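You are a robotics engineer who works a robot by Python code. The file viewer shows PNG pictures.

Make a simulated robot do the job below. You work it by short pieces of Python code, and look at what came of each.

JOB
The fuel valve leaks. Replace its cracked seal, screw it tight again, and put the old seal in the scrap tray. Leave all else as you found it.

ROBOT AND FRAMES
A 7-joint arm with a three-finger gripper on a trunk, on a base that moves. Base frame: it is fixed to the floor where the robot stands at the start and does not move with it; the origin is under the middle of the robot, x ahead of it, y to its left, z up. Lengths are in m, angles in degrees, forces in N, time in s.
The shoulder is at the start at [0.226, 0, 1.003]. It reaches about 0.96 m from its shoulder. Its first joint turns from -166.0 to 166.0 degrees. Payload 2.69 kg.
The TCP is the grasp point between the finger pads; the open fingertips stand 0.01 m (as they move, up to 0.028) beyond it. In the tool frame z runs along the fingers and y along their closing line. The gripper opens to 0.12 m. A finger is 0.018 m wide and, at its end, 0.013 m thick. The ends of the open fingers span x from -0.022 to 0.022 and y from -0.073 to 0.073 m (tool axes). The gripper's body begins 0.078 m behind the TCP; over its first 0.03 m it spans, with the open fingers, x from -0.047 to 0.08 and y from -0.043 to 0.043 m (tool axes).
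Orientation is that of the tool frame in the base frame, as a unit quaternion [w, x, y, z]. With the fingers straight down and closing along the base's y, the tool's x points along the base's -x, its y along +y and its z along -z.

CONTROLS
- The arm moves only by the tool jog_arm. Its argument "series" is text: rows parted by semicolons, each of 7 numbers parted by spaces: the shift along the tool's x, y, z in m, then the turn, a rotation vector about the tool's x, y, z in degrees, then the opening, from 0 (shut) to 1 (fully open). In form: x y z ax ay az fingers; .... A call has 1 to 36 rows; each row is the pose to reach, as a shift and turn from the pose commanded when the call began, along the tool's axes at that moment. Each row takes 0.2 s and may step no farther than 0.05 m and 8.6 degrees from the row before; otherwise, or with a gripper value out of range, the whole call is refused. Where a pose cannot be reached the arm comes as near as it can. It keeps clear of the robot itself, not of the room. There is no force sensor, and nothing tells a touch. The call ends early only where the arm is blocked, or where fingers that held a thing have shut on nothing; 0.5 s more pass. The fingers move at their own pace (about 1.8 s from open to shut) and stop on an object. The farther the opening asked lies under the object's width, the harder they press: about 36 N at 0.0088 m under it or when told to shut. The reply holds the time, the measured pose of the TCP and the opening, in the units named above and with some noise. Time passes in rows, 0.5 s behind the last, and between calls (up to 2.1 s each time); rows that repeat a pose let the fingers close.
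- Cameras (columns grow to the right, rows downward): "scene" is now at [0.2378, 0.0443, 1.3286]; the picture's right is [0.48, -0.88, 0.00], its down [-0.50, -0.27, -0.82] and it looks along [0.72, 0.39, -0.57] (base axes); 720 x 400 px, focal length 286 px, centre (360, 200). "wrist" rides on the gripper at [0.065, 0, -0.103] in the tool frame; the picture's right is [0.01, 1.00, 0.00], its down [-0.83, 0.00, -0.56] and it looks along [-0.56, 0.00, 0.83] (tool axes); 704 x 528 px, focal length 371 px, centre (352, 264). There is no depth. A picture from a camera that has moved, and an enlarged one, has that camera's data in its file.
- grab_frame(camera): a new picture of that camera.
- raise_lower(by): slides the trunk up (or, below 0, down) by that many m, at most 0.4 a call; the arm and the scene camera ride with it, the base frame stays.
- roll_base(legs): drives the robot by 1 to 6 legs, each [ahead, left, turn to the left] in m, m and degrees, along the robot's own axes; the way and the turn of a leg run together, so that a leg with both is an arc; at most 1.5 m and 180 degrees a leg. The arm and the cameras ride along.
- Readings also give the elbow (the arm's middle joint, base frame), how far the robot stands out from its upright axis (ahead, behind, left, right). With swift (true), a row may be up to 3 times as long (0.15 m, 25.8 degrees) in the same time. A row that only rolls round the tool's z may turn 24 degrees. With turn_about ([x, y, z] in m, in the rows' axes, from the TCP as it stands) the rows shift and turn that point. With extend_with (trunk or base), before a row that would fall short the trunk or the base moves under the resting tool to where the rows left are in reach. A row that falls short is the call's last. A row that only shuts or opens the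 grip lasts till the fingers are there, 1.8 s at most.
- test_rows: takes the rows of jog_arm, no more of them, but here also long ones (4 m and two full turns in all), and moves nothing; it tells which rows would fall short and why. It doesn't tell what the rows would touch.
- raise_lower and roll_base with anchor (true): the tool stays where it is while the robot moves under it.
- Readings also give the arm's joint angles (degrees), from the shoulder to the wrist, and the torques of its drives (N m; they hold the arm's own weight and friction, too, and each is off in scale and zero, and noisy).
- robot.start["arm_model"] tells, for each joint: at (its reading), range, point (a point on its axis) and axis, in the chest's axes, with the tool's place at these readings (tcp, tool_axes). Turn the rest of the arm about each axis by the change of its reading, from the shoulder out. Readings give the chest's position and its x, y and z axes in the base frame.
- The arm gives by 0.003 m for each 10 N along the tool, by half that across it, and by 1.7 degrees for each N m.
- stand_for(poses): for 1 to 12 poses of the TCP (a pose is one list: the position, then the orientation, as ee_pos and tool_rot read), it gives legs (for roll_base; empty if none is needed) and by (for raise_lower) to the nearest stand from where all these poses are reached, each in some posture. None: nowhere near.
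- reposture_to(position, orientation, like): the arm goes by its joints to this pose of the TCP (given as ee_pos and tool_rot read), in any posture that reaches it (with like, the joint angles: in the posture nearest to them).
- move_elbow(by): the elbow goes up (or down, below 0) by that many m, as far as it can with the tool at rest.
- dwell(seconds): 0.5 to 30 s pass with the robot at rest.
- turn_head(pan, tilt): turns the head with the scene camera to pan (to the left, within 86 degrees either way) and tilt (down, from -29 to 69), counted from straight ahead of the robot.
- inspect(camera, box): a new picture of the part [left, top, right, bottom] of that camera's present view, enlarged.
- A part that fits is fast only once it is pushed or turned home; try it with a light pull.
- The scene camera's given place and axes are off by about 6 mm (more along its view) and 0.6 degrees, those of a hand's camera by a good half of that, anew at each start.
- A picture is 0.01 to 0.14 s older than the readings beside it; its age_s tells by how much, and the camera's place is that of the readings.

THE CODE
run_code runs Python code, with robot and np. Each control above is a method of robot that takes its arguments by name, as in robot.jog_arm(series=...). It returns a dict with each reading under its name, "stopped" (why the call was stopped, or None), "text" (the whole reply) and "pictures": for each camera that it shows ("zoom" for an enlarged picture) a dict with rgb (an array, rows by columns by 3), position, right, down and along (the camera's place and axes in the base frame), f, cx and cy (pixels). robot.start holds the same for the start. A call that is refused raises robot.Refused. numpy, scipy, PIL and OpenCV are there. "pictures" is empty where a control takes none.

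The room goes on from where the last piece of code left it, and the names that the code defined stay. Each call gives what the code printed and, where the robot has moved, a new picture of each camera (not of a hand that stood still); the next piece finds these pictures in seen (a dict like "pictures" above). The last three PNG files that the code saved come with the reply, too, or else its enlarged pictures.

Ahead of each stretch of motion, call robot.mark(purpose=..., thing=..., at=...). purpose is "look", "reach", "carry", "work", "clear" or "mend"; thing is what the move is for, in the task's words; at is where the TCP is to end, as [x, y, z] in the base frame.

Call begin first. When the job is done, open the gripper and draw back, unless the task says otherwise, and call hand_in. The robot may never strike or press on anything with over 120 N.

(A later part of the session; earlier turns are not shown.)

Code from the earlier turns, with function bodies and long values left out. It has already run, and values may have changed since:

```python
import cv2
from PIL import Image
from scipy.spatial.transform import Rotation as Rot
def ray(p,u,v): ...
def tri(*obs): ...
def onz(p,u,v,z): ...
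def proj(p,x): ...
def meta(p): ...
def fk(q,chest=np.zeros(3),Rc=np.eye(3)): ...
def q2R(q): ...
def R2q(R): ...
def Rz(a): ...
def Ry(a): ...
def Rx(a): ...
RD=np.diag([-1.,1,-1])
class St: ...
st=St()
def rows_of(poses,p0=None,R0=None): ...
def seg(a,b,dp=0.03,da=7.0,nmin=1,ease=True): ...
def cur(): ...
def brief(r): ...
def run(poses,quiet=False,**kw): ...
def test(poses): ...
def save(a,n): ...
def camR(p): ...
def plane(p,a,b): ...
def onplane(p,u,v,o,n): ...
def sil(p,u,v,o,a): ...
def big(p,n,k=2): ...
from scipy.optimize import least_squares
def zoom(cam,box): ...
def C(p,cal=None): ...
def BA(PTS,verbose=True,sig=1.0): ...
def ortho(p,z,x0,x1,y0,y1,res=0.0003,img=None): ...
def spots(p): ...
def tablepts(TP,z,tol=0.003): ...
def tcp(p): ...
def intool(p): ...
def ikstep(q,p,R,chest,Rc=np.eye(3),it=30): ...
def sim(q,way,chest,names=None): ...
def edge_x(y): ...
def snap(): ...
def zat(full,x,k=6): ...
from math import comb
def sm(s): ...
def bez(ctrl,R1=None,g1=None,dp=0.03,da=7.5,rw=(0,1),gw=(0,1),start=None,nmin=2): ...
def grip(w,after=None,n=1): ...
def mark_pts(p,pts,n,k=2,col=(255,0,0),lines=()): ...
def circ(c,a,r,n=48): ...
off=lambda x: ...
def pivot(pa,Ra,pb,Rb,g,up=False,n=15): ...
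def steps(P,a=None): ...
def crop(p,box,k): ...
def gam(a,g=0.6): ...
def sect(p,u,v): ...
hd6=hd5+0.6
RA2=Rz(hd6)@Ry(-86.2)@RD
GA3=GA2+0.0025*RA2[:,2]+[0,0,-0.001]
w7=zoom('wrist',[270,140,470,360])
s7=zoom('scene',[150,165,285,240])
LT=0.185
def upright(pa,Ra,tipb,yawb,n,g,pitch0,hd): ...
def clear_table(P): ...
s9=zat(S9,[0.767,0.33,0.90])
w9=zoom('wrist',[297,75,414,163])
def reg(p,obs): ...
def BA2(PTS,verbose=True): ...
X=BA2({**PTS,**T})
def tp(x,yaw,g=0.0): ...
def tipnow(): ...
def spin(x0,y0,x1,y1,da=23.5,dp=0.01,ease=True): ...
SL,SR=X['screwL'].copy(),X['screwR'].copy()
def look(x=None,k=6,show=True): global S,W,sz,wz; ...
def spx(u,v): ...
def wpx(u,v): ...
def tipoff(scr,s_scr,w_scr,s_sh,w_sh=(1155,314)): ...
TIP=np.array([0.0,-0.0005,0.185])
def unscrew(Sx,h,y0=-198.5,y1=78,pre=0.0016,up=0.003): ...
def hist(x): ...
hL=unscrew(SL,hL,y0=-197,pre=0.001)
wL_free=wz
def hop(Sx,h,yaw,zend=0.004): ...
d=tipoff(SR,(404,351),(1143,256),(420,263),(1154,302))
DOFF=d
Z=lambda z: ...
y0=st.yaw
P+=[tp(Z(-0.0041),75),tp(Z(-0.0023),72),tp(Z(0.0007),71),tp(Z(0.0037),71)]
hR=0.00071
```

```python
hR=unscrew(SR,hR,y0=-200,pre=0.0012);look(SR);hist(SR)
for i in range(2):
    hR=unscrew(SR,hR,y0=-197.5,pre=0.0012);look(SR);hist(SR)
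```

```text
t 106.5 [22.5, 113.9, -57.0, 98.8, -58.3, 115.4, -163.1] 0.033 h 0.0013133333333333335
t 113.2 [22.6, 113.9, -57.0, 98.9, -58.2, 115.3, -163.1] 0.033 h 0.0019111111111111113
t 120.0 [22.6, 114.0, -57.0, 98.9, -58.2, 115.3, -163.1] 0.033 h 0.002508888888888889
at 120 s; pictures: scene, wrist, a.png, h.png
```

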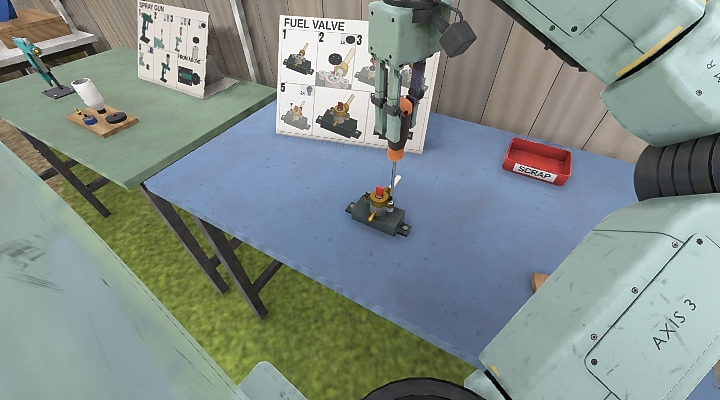

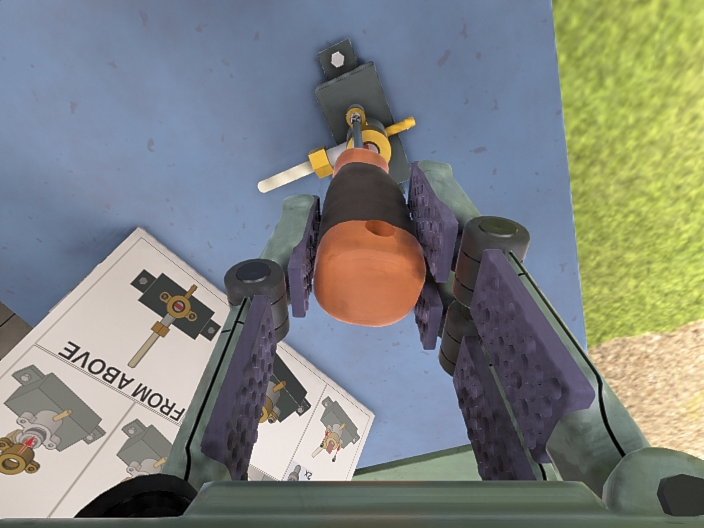

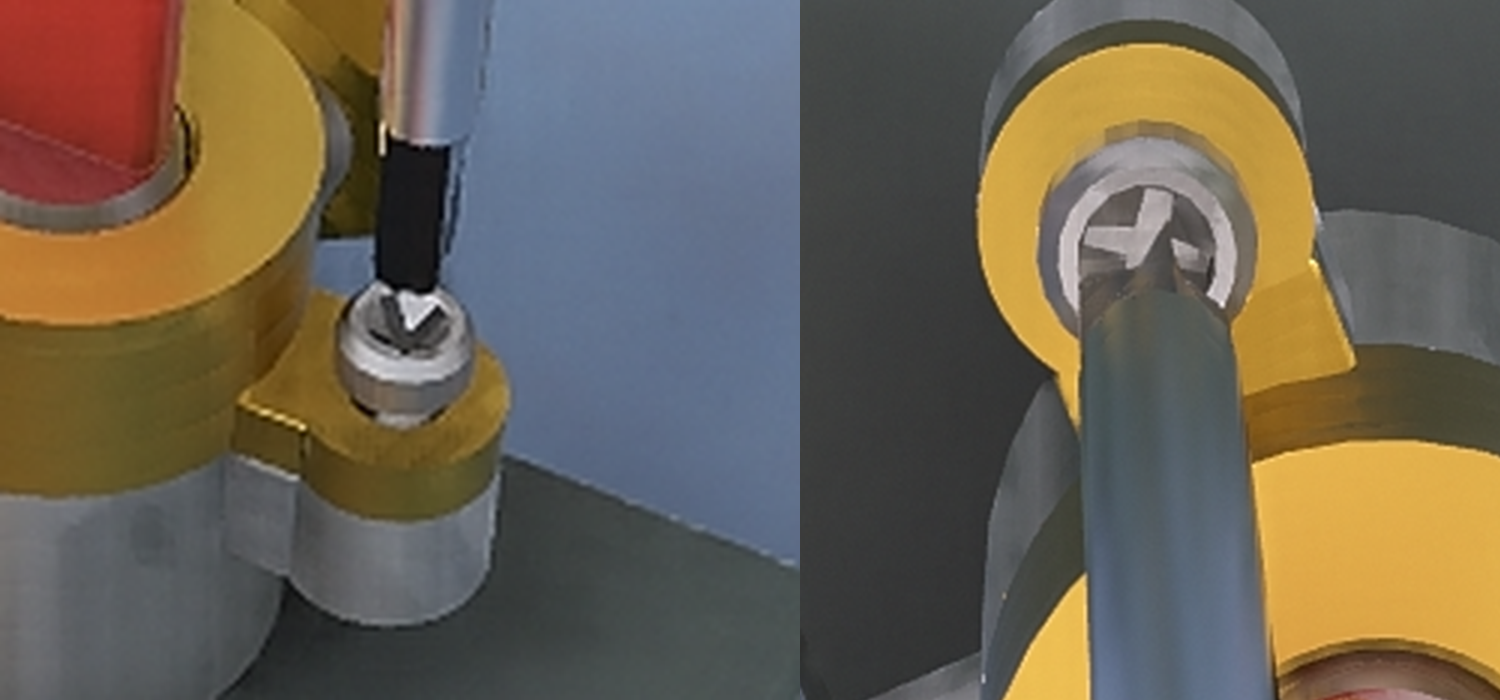

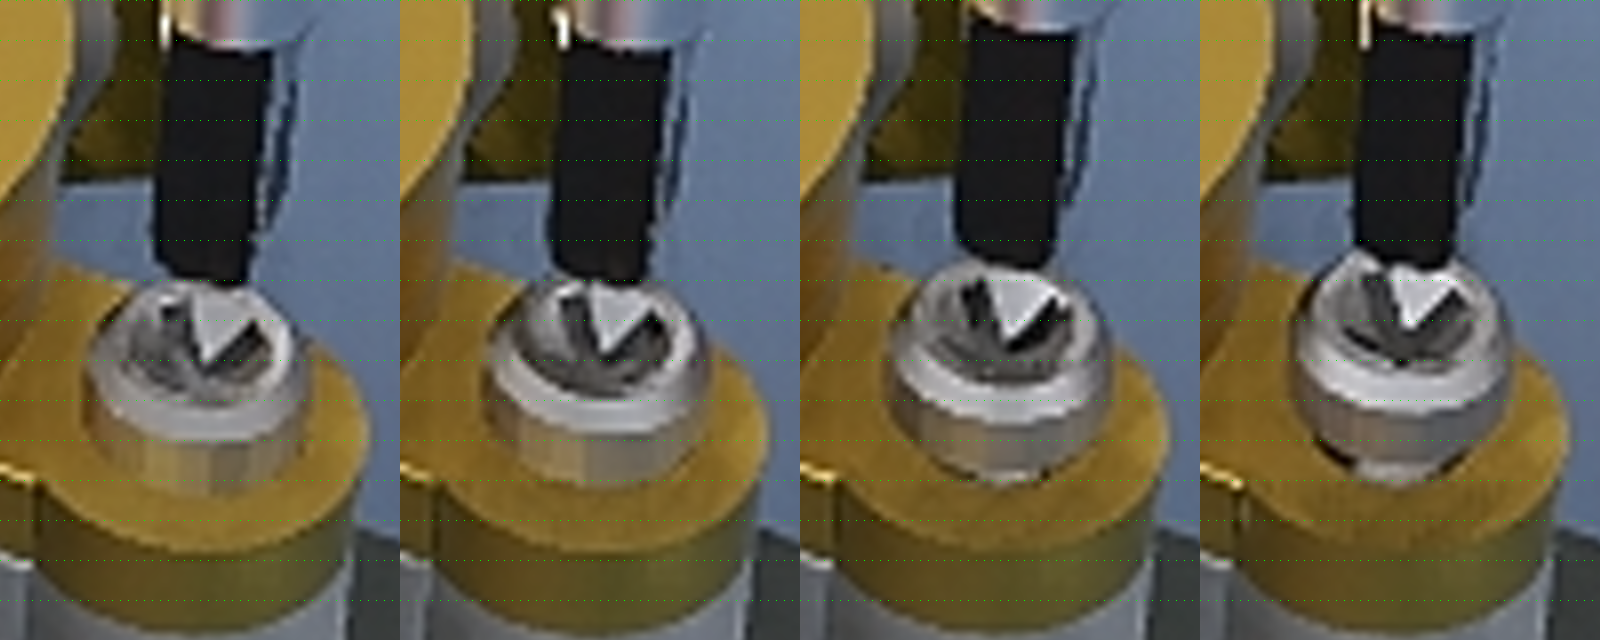

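```python
TIP[0]=0.0003
for i in range(2):
    hR=unscrew(SR,hR,y0=-197,pre=0.001);look(SR);hist(SR)
Z=lambda z:SR+[0,0,hR+z];y0=-197
P=spin(tipnow(),st.yaw,Z(0.002),y0+5,ease=False)+[tp(Z(0.0005),y0),tp(Z(-0.002),y0),tp(Z(-0.0042),y0),tp(Z(-0.0052),y0+6)]+spin(Z(-0.0052),y0+6,Z(-0.005),y0+141,ease=False)
run(P);look(SR);hist(SR);Image.open('a.png').save('b.png')
P=spin(Z(-0.005),y0+141,Z(-0.0047),70,ease=False)+[tp(Z(-0.0042),78),tp(Z(-0.0024),75),tp(Z(0.0006),74),tp(Z(0.0036),74)]
run(P);st.yaw=74;look(SR);hist(SR)
```

```text
t 126.7 [22.5, 114.1, -57.0, 98.7, -58.1, 115.3, -163.3] 0.033 h 0.003105555555555556
t 133.4 [22.7, 114.3, -57.1, 98.5, -58.0, 115.2, -163.4] 0.033 h 0.0037022222222222226
t 138.4 stopped None ee [0.7693, 0.3025, 1.0983] rot [0.002, 0.467, 0.884, 0.002] grip 0.033
 q [22.2, 112.7, -56.7, 99.4, -59.2, 115.9, -33.1] tau [-1.75, 10.3, 5.3, -4.74, -0.04, 0.02, 0.06] elbow [0.7475, -0.0156, 1.1595] chest [0.3341, 0.0804, 1.0024] base [0.2062, 0.08, 0.1]
 err mm [-0.5017  0.2576  2.7447] deg [ 0.0948 -0.31    0.3068]
t 140.7 stopped None ee [0.769, 0.3025, 1.1053] rot [0.0, -0.603, 0.797, 0.001] grip 0.033
 q [22.5, 114.2, -57.1, 98.3, -58.0, 115.4, -163.6] tau [-2.08, 11.49, 6.49, -6.19, 0.17, 0.09, 0.03] elbow [0.7421, -0.0164, 1.1701] chest [0.3343, 0.0804, 1.0026] base [0.2062, 0.08, 0.1]
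 err mm [ 0.1786 -0.1377  1.1447] deg [0.0916 0.069  0.2214]
at 141 s; pictures: scene, wrist, b.png, a.png, h.png
```

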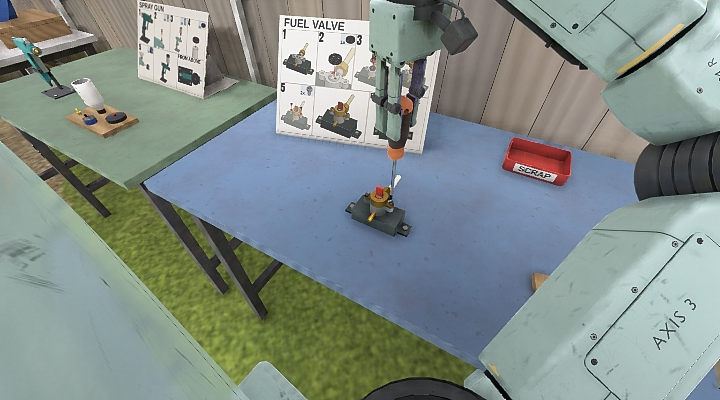

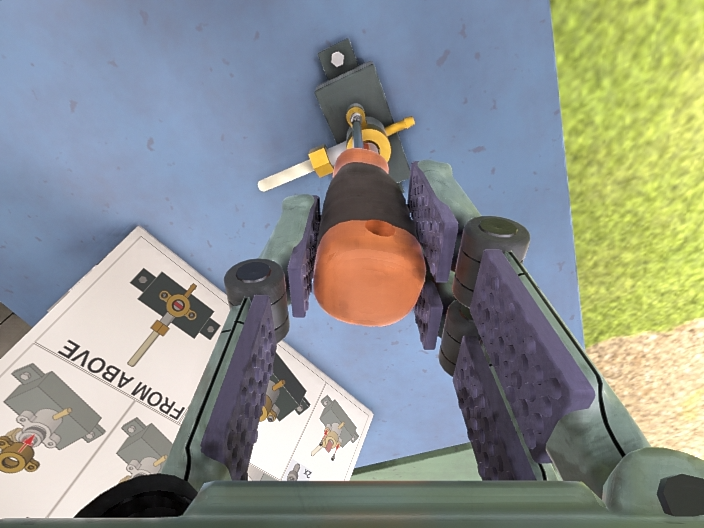

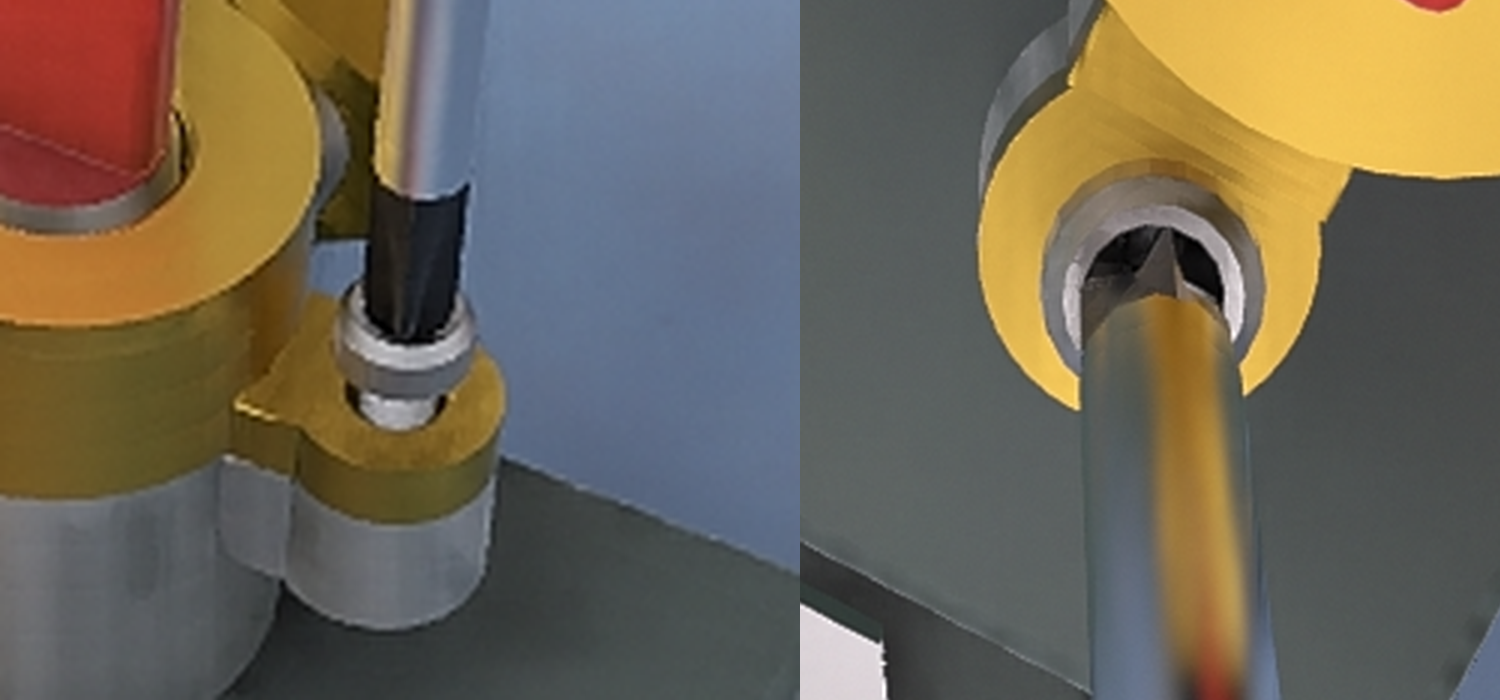

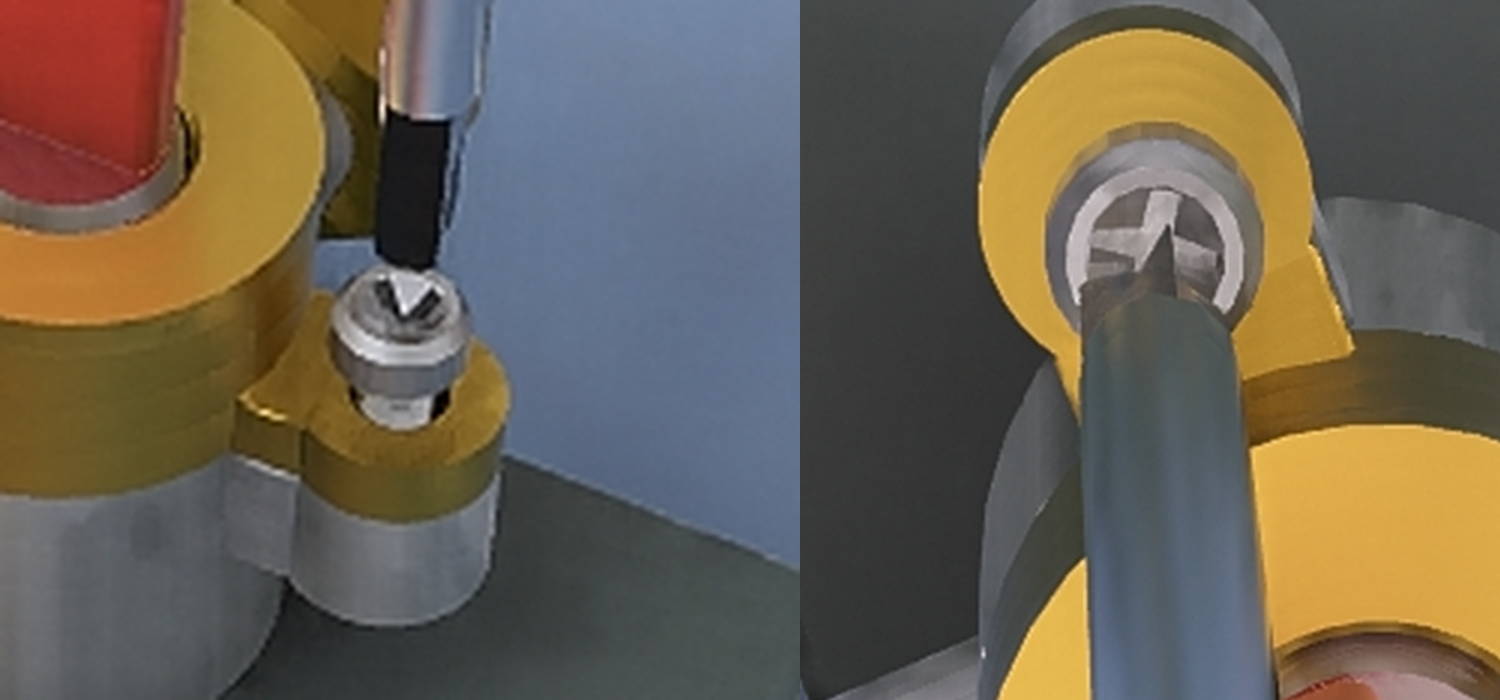

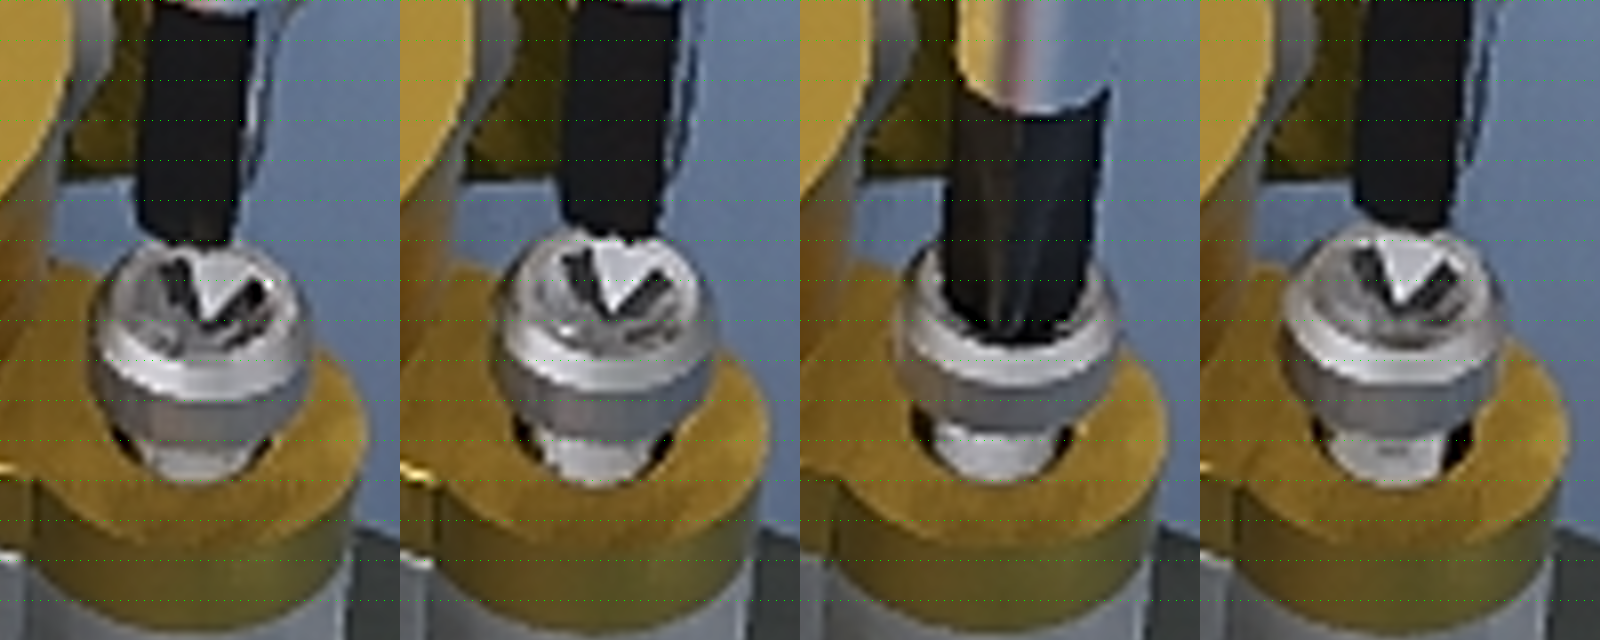

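```python
def patch(p,x,k=10,w=600,h=800,lines=(),cy=0.45):
    c=C(p);u,v=proj(c,x);M=np.array([[k,0,w/2-k*(u-0.5)],[0,k,h*cy-k*(v-0.5)]],np.float32)
    a=cv2.warpAffine(np.ascontiguousarray(p['rgb']),M,(w,h),flags=cv2.INTER_CUBIC)
    for L in lines:
        uv=np.array([(proj(c,y)-[u,v])*k+[w/2,h*cy] for y in L]);cv2.polylines(a,[np.round(uv*16).astype(np.int32)],False,(0,255,0),1,cv2.LINE_AA,4)
    return a
VC=(SL+SR)/2;UP=[0,0,1]
s10=zat(S,[0.767,0.33,0.90])
out=[]
for p,x,h in((s9,SL,0),(s10,SL,0.004),(s9,SR,0),(s10,SR,0.004)):
    out.append(patch(p,x,10,400,700,[circ(x+[0,0,h],UP,0.0036),circ(x+[0,0,h-0.0046],UP,0.0044),circ(x+[0,0,-0.0046],UP,0.007)]))
save(np.hstack(out),'a.png')
```

```text
at 141 s; pictures: a.png
```

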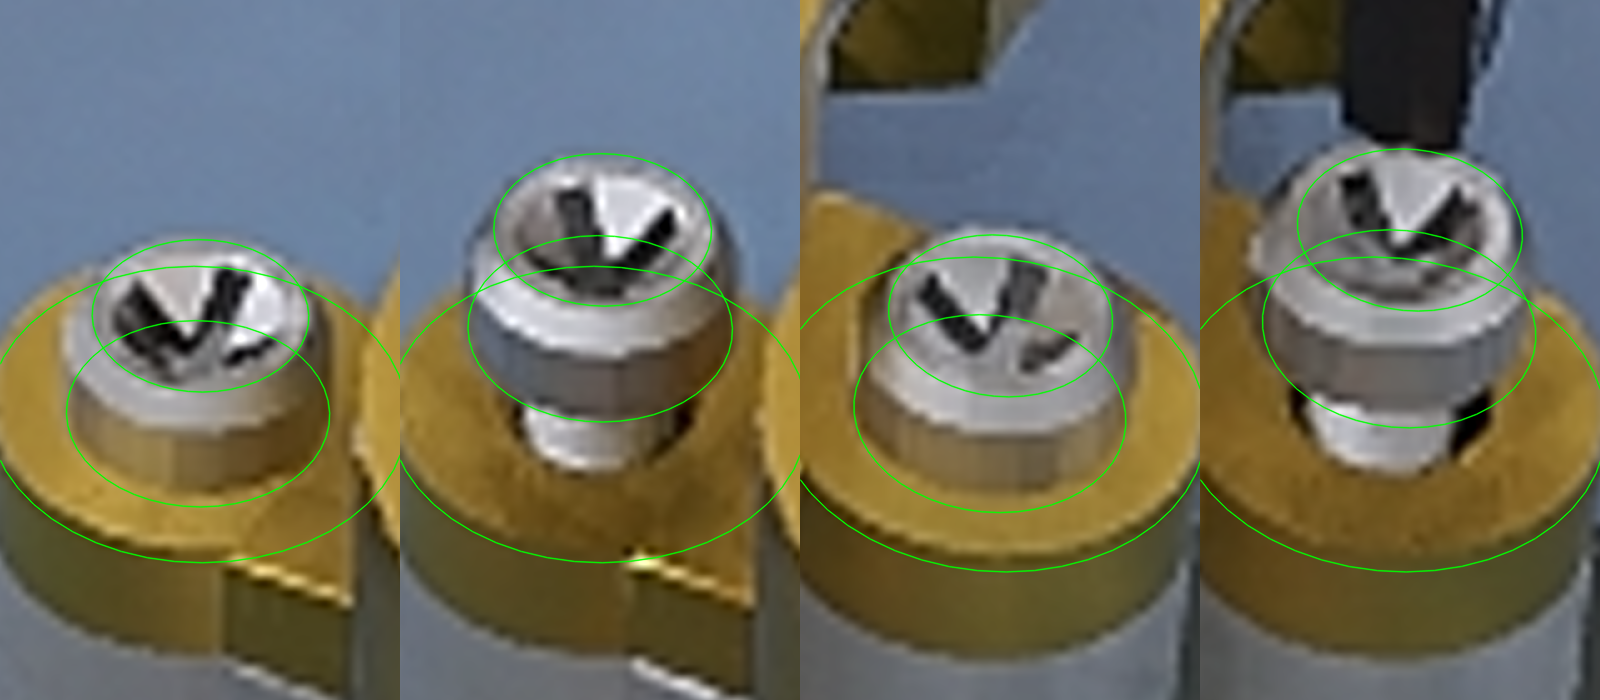

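```python
from scipy.ndimage import map_coordinates
def fitcirc(p,c0,r0,win=0.0007,ang=None,chan=None,sign=0,fixr=False,vb=True):
    """fit a horizontal circle near c0 to colour edges"""
    cam=C(p);img=cv2.GaussianBlur(p['rgb'].astype(np.float32),(0,0),0.8);c=np.array(c0,float);r=r0
    A=np.radians(np.arange(0,360,3) if ang is None else ang)
    for it in range(2):
        pts=[];rs=np.linspace(r-win,r+win,57)
        for a in A:
            e=np.array([np.cos(a),np.sin(a),0]);D=c+rs[:,None]*e-cam['position'];z=D@cam['along']
            u=cam['cx']+cam['f']*(D@cam['right'])/z-0.5;v=cam['cy']+cam['f']*(D@cam['down'])/z-0.5
            pr=np.stack([map_coordinates(img[...,k],[v,u],order=3,prefilter=False) for k in range(3)],1);g=np.gradient(pr,axis=0)
            m=np.linalg.norm(g,axis=1) if chan is None else (g@np.array(chan))*sign
            i=int(np.argmax(m))
            if 1<i<55: pts.append(c[:2]+rs[i]*e[:2])
        pts=np.array(pts)
        f=lambda x:(np.linalg.norm(pts-x[:2],axis=1)-(r0 if fixr else x[2]))*1000
        s=least_squares(f,[c[0],c[1],r],loss='cauchy',f_scale=0.05,x_scale=0.001);c[:2]=s.x[:2];r=r0 if fixr else s.x[2];win*=0.6
    if vb: print('circle',np.round(c*1000,2),'r',round(r*1000,2),'inl',int((np.abs(f(s.x))<0.08).sum()),'/',len(A))
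    return c,r
for p,Sx,h,uv in((wL_free,SL,0.0036,(1141,247)),(wz,SR,0.004,(1155,255)),(w9,SL,0,None)):
    c=onz(C(p),*(wpx(*uv) if uv else (699/2,453/2)),Sx[2]+h);xa=np.degrees(np.arctan2(*tcp(p)[1][[1,0],0]));an=xa+np.arange(-125,125,3)
    c1,_=fitcirc(p,c,0.00355,0.00025,an,[1,1,1],-1)
    c2,_=fitcirc(p,[c[0],c[1],Sx[2]-0.004],0.007,0.0006,an,[1,0,-1],-1);print('offset mm',1000*(c1-c2)[:2])
```

```text
circle [761.82 351.82 915.93] r 3.65 inl 84 / 84
circle [762.08 351.94 908.33] r 7.06 inl 52 / 84
offset mm [-0.254  -0.1205]
circle [770.49 301.57 916.35] r 3.66 inl 78 / 84
circle [770.66 301.17 908.35] r 7.07 inl 76 / 84
offset mm [-0.1762  0.4001]
circle [763.44 350.3  912.33] r 3.65 inl 84 / 84
circle [763.44 350.3  908.33] r 7.07 inl 76 / 84
offset mm [ 0.0017 -0.001 ]
at 141 s; pictures: none, as the robot has not moved
```

```python
DOFFR=DOFF.copy()
def laydown(GAx,n=22):
    t0=st.p+LT*st.R[:,2];pe=GAx+[0,0,0.006];t1=pe+LT*RA2[:,2];out=[]
    Pc=np.array([t0,t0+[-0.005,0,0.06],t0+[-0.05,0.03,0.07],t1+[0.03,0,0.07],t1])
    for u in np.arange(1,n+1)/n:
        s=0.4*u+0.6*sm(u);k=np.clip((s-0.1)/0.88,0,1)
        R=Rz(hd6)@Ry(-86.2*k)@RD@Rz((hd6-st.yaw)*(1-k)**1.2)
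        tpt=sum(comb(4,i)*s**i*(1-s)**(4-i)*Pc[i] for i in range(5));out.append((tpt-LT*R[:,2],R,0.0))
        d=np.linalg.norm((tpt-VC)[:2]);assert tpt[2]>0.95 or d>0.06 or np.linalg.norm((tpt-t0)[:2])<0.012,tpt
    return out+seg(out[-1],(GAx,RA2,0.0),dp=0.0021)
GA4=GA3-0.0015*RA2[:,2]+[0,0,0.0002]
P=laydown(GA4);print(steps(P),clear_table(P))
r=robot.test_rows(series=rows_of(P));print(r['text'])
if 'every row' in r['text']:
    robot.mark(purpose='carry',thing='screwdriver',at=GA4.tolist())
    r=run(P)
    S11,W11=snap();w11=zoom('wrist',[270,140,470,360]);s11=zoom('scene',[150,165,285,240])
    save(gam(np.hstack([w7['rgb'],w11['rgb']])),'a.png')
    save(np.hstack([crop(s7,(150,0,480,400),2),crop(s11,(150,0,480,400),2)]),'b.png')
```

```text
(np.float64(0.04330981259663122), np.float64(6.0129179347947375)) 0.03962521670420862
every row is in reach
t 145.9 stopped None ee [0.5464, 0.589, 0.867] rot [0.618, -0.315, 0.657, 0.295] grip 0.033
 q [-42.6, 110.7, -124.5, 133.3, -164.2, 111.3, -45.7] tau [-2.56, 13.01, 5.37, -3.04, -1.45, 1.37, 0.1] elbow [0.6675, 0.336, 1.1113] chest [0.3343, 0.0804, 1.0031] base [0.2062, 0.08, 0.1]
 err mm [0.3721 0.4013 1.3663] deg [ 0.1319 -0.2329  0.2742]
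at 146 s; pictures: scene, wrist, a.png, b.png
```

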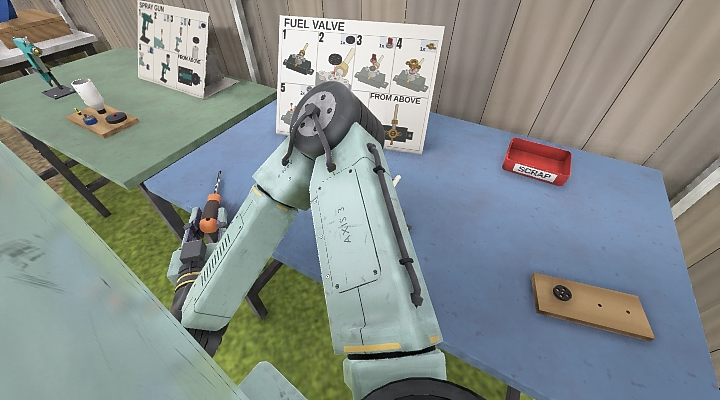

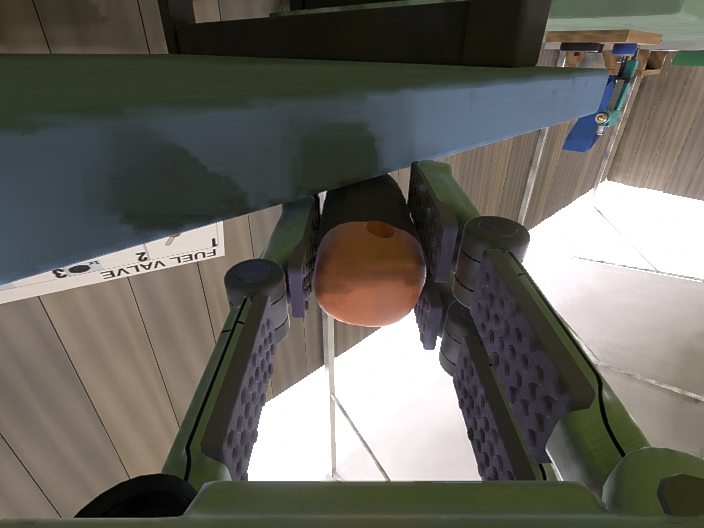

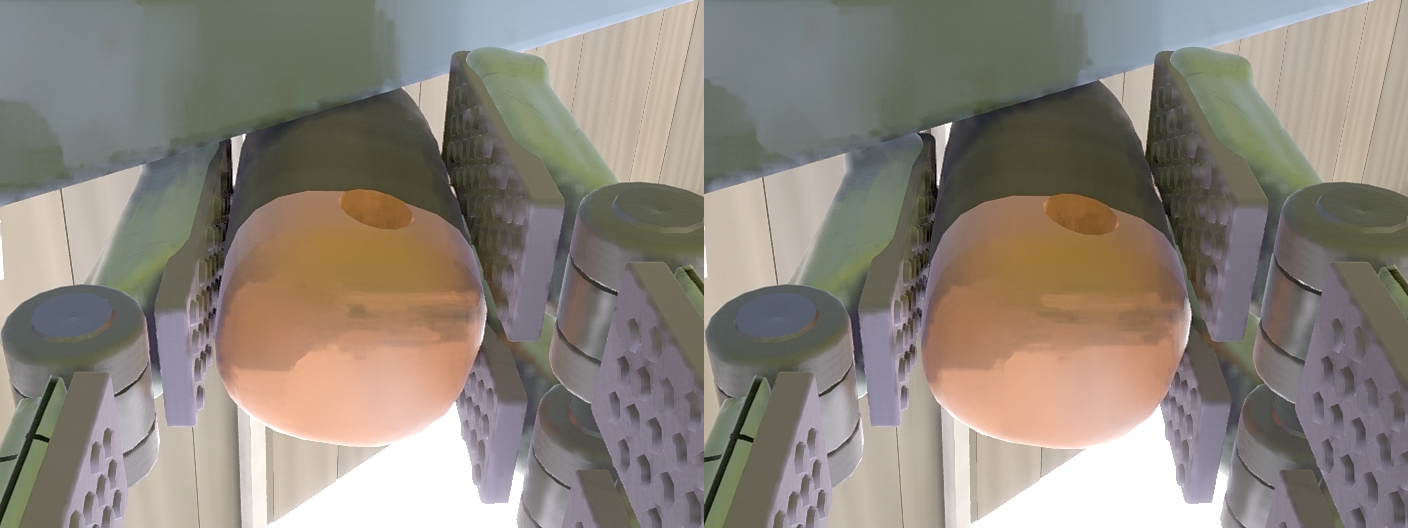

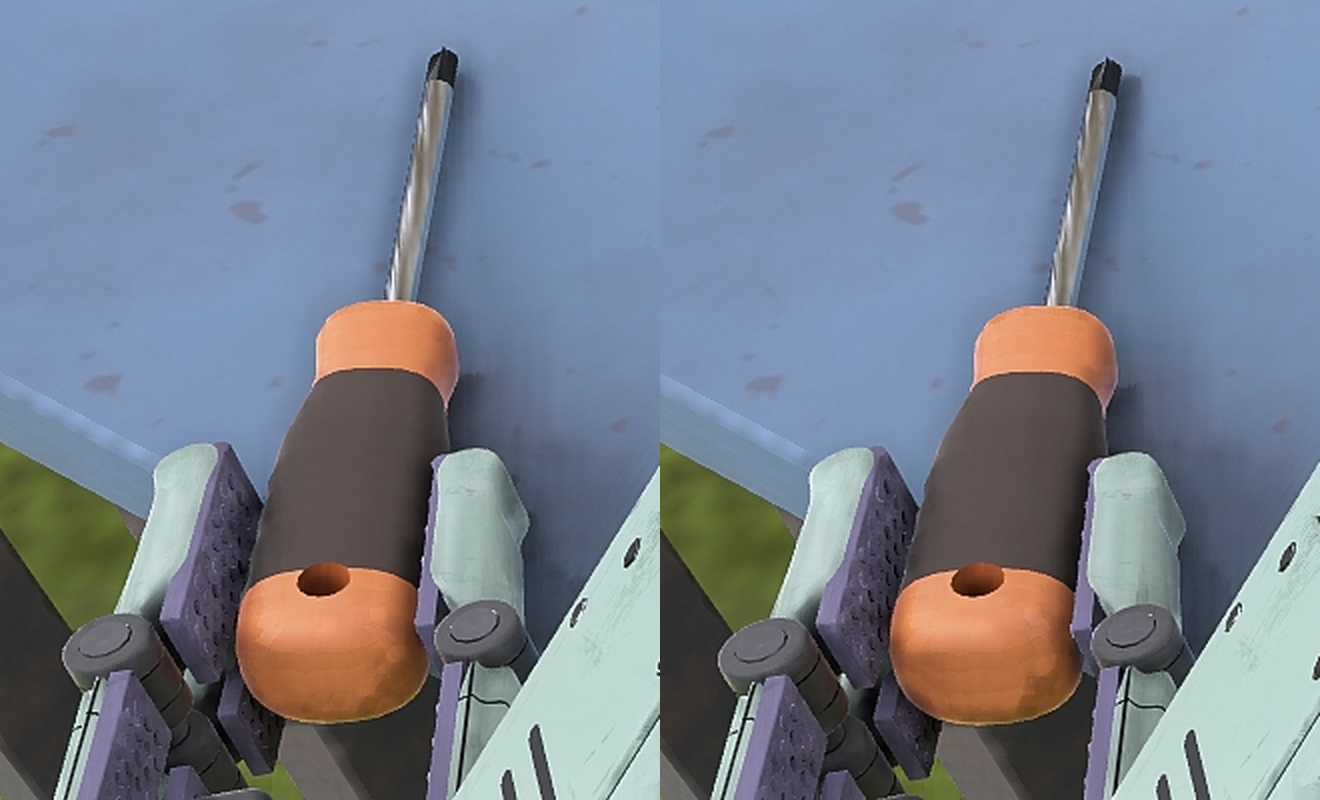

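```python
robot.mark(purpose='clear',thing='screwdriver',at=(GA4+[0,0,0.05]).tolist())
r=run([(GA4-[0,0,0.0004],RA2,0.0),(GA4-[0,0,0.0004],RA2,0.05/0.12)])
w12=zoom('wrist',[270,140,470,360]);s12=zoom('scene',[150,165,285,240])
save(np.hstack([crop(s11,(150,0,480,400),2),crop(s12,(150,0,480,400),2)]),'b.png')
VY=np.degrees(np.arctan2(*(X['boltL']-X['boltR'])[[1,0]]))-90;print('valve yaw',VY)
RV=Rz(VY-90)@RD
c9=reg(s9,[(SL,608/2,299.5/2),(SR,883.5/2,405.5/2)])
def height(c,u,v,centre,r):
    o,d=ray(c,u,v);a=d[:2]@d[:2];b=2*d[:2]@(o[:2]-centre[:2]);cc=(o[:2]-centre[:2])@(o[:2]-centre[:2])-r*r
    return (o+d*(-b-np.sqrt(b*b-4*a*cc))/(2*a))[2]
print('cover top, bottom, block',[height(c9,742/2,v/2,VC,0.0173) for v in(395,465,565)])
H=np.array([VC[0],VC[1],0.962])
robot.mark(purpose='reach',thing='valve cover',at=[VC[0],VC[1],0.935])
P=bez([GA4+[0,0,0.12],[0.70,0.45,1.03],H+[0,0,0.07],H],RV,0.05/0.12,dp=0.035,da=8.3,rw=(0.06,0.9));print(len(P),clear_table(P))
r=robot.test_rows(series=rows_of(P[::2]));print(r['text'])
if 'every row' in r['text'] and clear_table(P)>0.025: r=run(P)
```

```text
t 146.7 stopped None ee [0.5464, 0.589, 0.867] rot [0.618, -0.315, 0.657, 0.295] grip 0.05
 q [-42.6, 110.7, -124.5, 133.2, -164.1, 111.2, -45.7] tau [-2.09, 11.53, 5.18, -1.95, -1.31, 1.29, 0.03] elbow [0.6675, 0.336, 1.1113] chest [0.3342, 0.0804, 1.0031] base [0.2062, 0.08, 0.1]
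 err mm [0.3721 0.4013 1.7663] deg [ 0.1319 -0.2329  0.2742]
valve yaw 7.480287807236721
cover top, bottom, block [np.float64(0.9201330312879956), np.float64(0.9037661260013075), np.float64(0.8790526084202891)]
28 0.0430944984249314
every row is in reach
t 152.6 stopped None ee [0.765, 0.3265, 0.9632] rot [0.0, 0.659, 0.752, 0.0] grip 0.05
 q [23.9, 107.5, -70.7, 112.8, -66.1, 100.1, -3.4] tau [-1.37, 10.39, 6.86, -5.19, 0.0, -0.06, 0.02] elbow [0.7595, -0.027, 1.1206] chest [0.3343, 0.0804, 1.0022] base [0.2062, 0.08, 0.1]
 err mm [-1.622   0.5855  1.2   ] deg [-0.     -0.      0.0616]
at 153 s; pictures: scene, wrist, b.png
```

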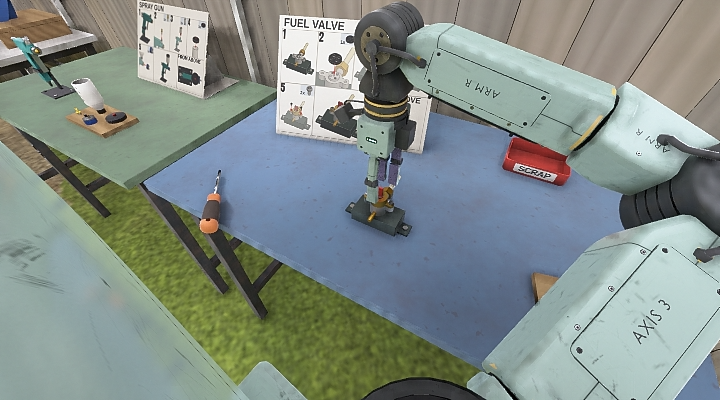

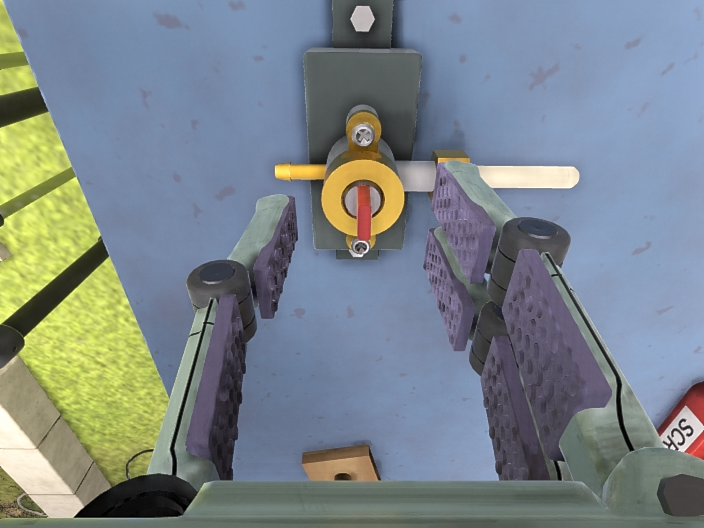

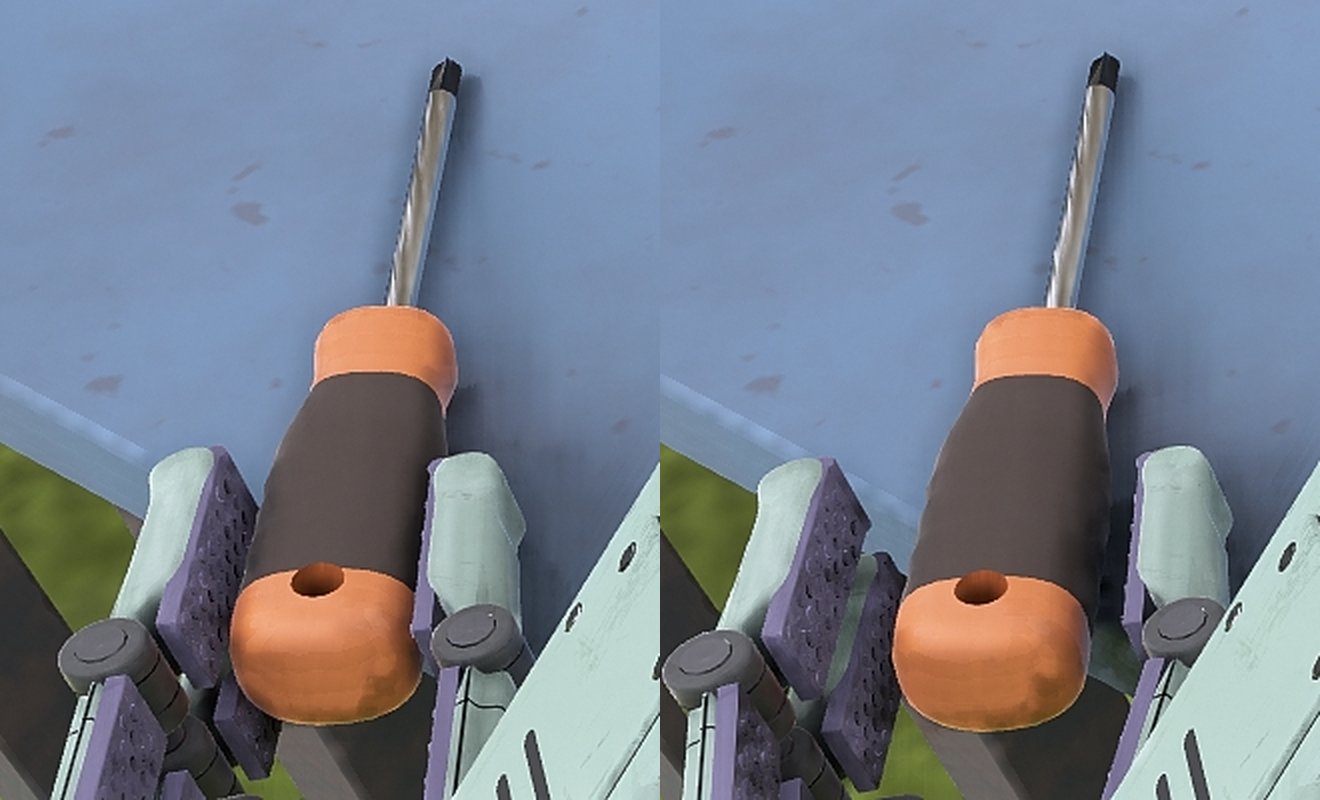

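```python
S13,W13=snap();T13=tcp(W13);C13=cur()
w13=zoom('wrist',[250,95,476,265]);s13=zat(S13,[0.767,0.33,0.90])
c,rc=fitcirc(w13,[VC[0],VC[1],0.9203],0.0172,0.002,None,[1,1,0],-1)
ci,ri=fitcirc(w13,c,0.009,0.0008,None,[1,1,-1],1)
e1,_=fitcirc(w13,SL+[0,0,-0.004]+(c-VC)*[1,1,0],0.00707,0.0008,np.arange(-20,215,3),[1,1,-1],-1)
print('cover in tool',1000*T13[1].T@(c-T13[0]),'ear',1000*T13[1].T@(e1-T13[0]))
print('rot err',np.degrees(Rot.from_matrix(T13[1]@st.R.T).as_rotvec()),T13[0]-st.p)
mark_pts(w13,[],'a.png',lines=[circ(c,UP,rc),circ(ci,UP,ri),circ(e1,UP,0.00707)])
big(s13,'b.png')
```

```text
circle [766.71 325.25 920.3 ] r 17.04 inl 108 / 120
circle [766.71 325.25 920.3 ] r 9.06 inl 102 / 120
circle [763.55 349.92 908.33] r 7.08 inl 79 / 79
cover in tool [ 0.8049  0.2951 42.466 ] ear [25.6923  0.3508 54.4152]
rot err [-0.0553 -0.0281 -0.0442] [-0.0001 -0.0015  0.0008]
at 153 s; pictures: a.png, b.png
```

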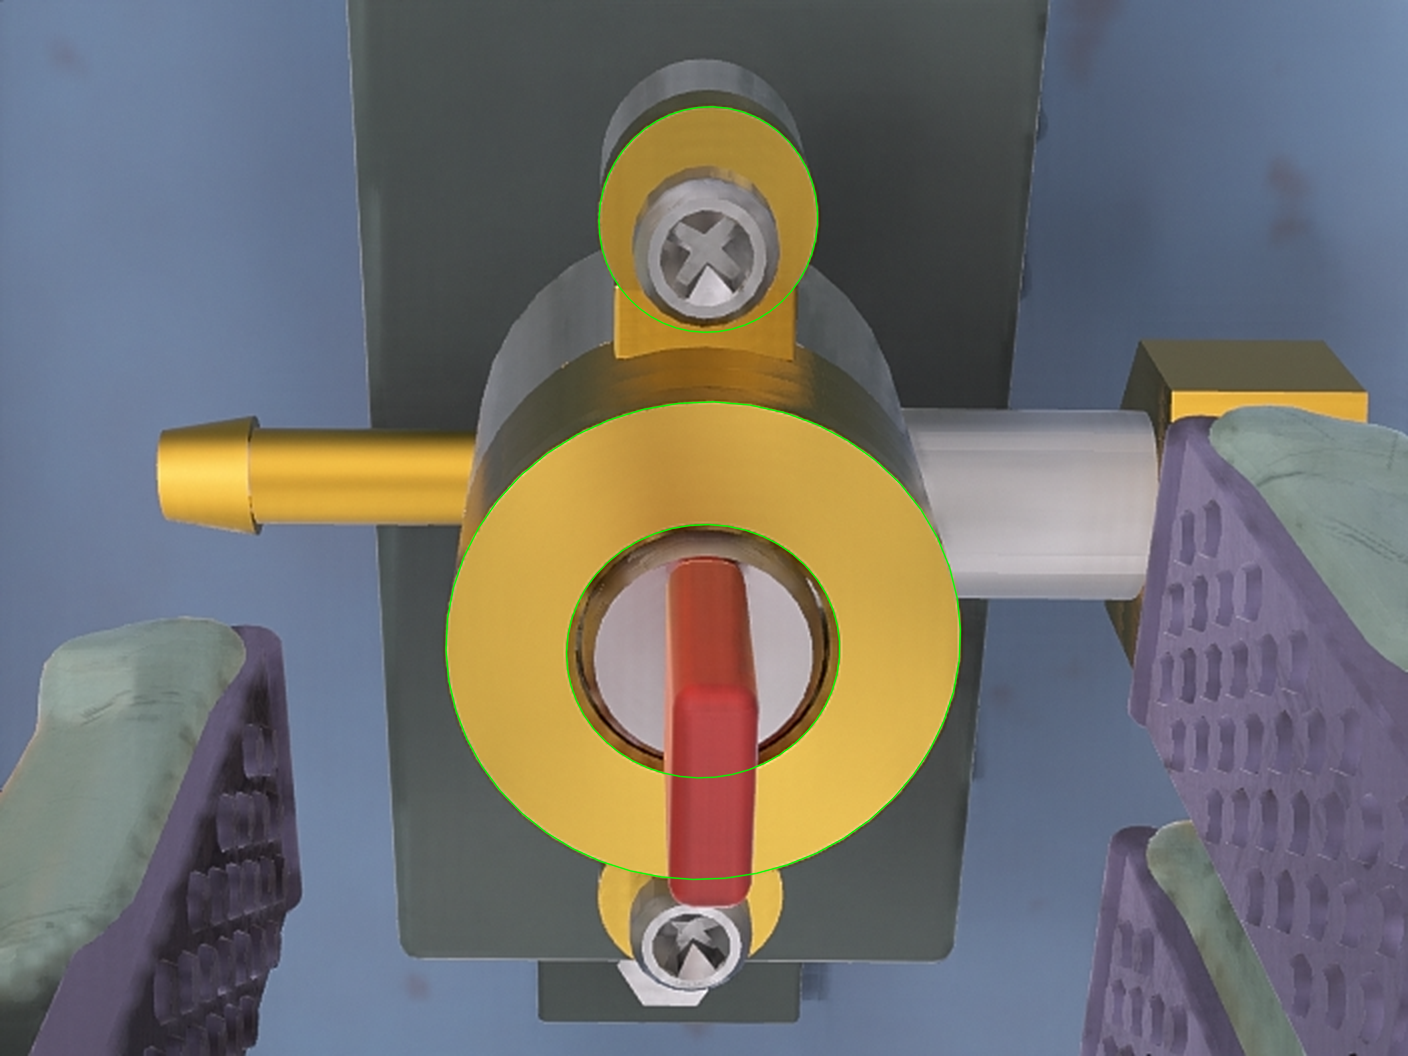

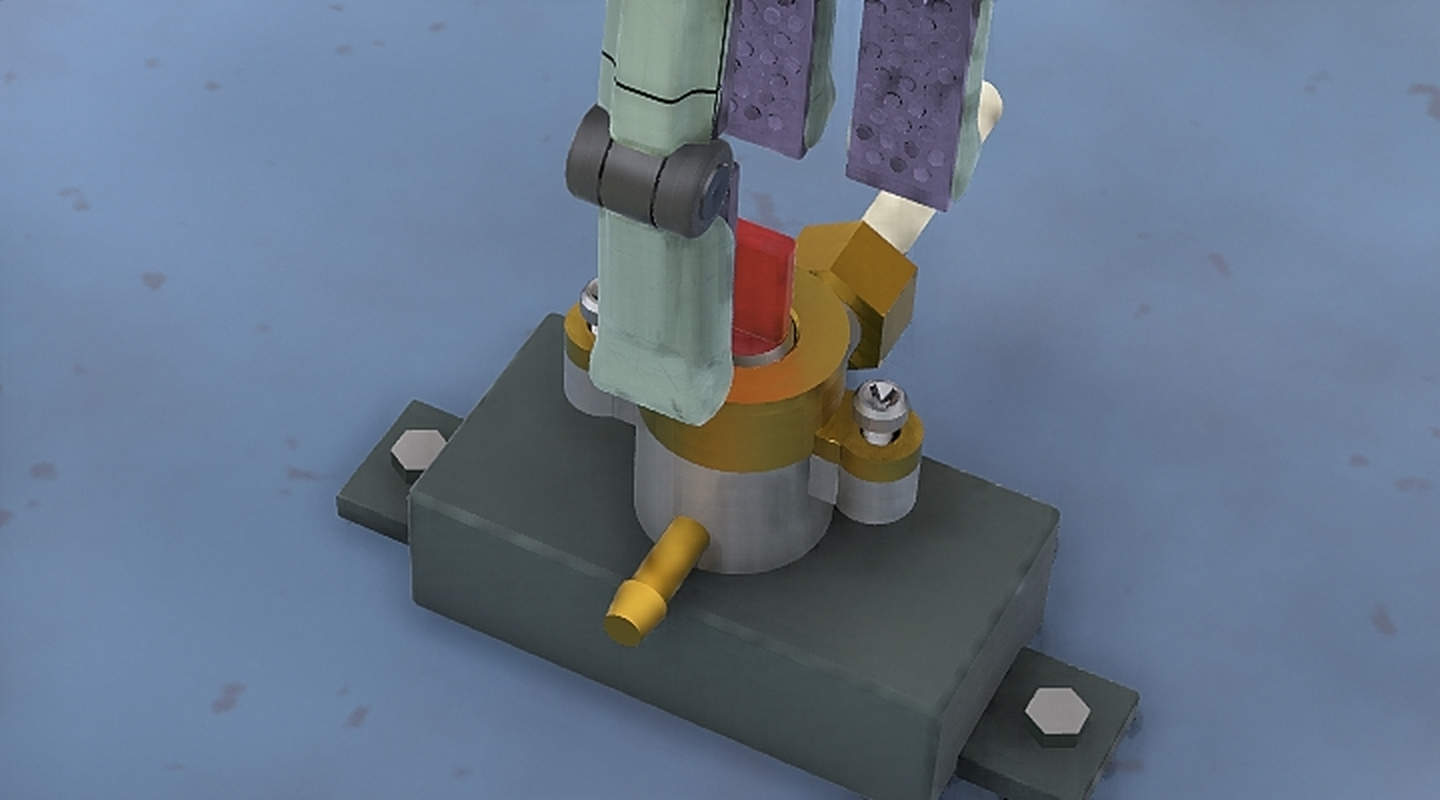

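```python
wt=intool(w13);pp=[onplane(wt,u/2,v/2,np.array([0,0,0.027]),np.array([0,0,1.])) for u,v in((280,630),(301,900),(1170,420),(1129,716),(1117,830))];print(np.array(pp)*1000)
ymid=(pp[0][1]+pp[1][1]+pp[3][1]+pp[4][1])/4;xmid=(pp[0][0]+pp[1][0]+pp[3][0]+pp[4][0])/4;print(xmid,ymid)
ct=T13[1].T@(c-T13[0])
VCc=st.p+RV@[ct[0],ct[1],0];VCc[2]=0;DZ=(0.9203+ct[2])-st.p[2];print(VCc,DZ)   # commanded xy over the valve axis; true z = commanded z + DZ
GC=VCc+RV@[-np.clip(xmid,-.0005,.0005),-np.clip(ymid,-.0005,.0005),0]+[0,0,0.9355-DZ]
P=bez([GC+[0,0,0.012],GC],RV,0.044/0.12,dp=0.008)
r=run(P+grip(0.0,P[-1],2))
S14,W14=snap();w14=zoom('wrist',[250,115,476,285]);s14=zat(S14,[0.767,0.33,0.90])
robot.mark(purpose='carry',thing='valve cover with its screws',at=[0.668,0.28,0.88])
r=run(seg(cur(),(GC+[0,0,0.005],RV,0.0),dp=0.0013))
S15,W15=snap();w15=zoom('wrist',[250,115,476,285]);s15=zat(S15,[0.767,0.33,0.90])
save(np.hstack([w14['rgb'],w15['rgb']]),'a.png');save(np.hstack([crop(s14,(240,60,500,320),3),crop(s15,(240,60,500,320),3)]),'b.png')
```

```text
[[  9.1182 -25.1866  27.    ]
 [ -9.1296 -25.263   27.    ]
 [ 22.0146  25.3608  27.    ]
 [  3.9263  25.3793  27.    ]
 [ -3.8147  25.6224  27.    ]]
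2.5049923647225622e-05 0.00013802217902636905
[0.7668 0.3268 0.    ] 0.000766016721276519
t 155.1 stopped None ee [0.7668, 0.3272, 0.936] rot [0.0, 0.659, 0.752, 0.0] grip 0.0333
 q [24.1, 105.7, -73.4, 114.9, -68.6, 97.9, -2.8] tau [-1.17, 11.14, 7.1, -4.63, -0.02, -0.02, 0.02] elbow [0.762, -0.0301, 1.1122] chest [0.3342, 0.0804, 1.0022] base [0.2062, 0.08, 0.1]
 err mm [0.1239 0.4919 1.266 ] deg [-0.      0.      0.0616]
t 156.1 stopped None ee [0.7674, 0.3268, 0.9406] rot [0.0, 0.659, 0.752, 0.0] grip 0.0333
 q [24.1, 106.1, -72.9, 114.5, -68.1, 98.3, -3.0] tau [-1.99, 11.48, 7.06, -5.21, 0.1, 0.11, -0.07] elbow [0.7626, -0.0304, 1.1094] chest [0.3342, 0.0804, 1.0022] base [0.2062, 0.08, 0.1]
 err mm [0.7239 0.0919 0.866 ] deg [-0.      0.      0.0616]
at 156 s; pictures: scene, wrist, a.png, b.png
```

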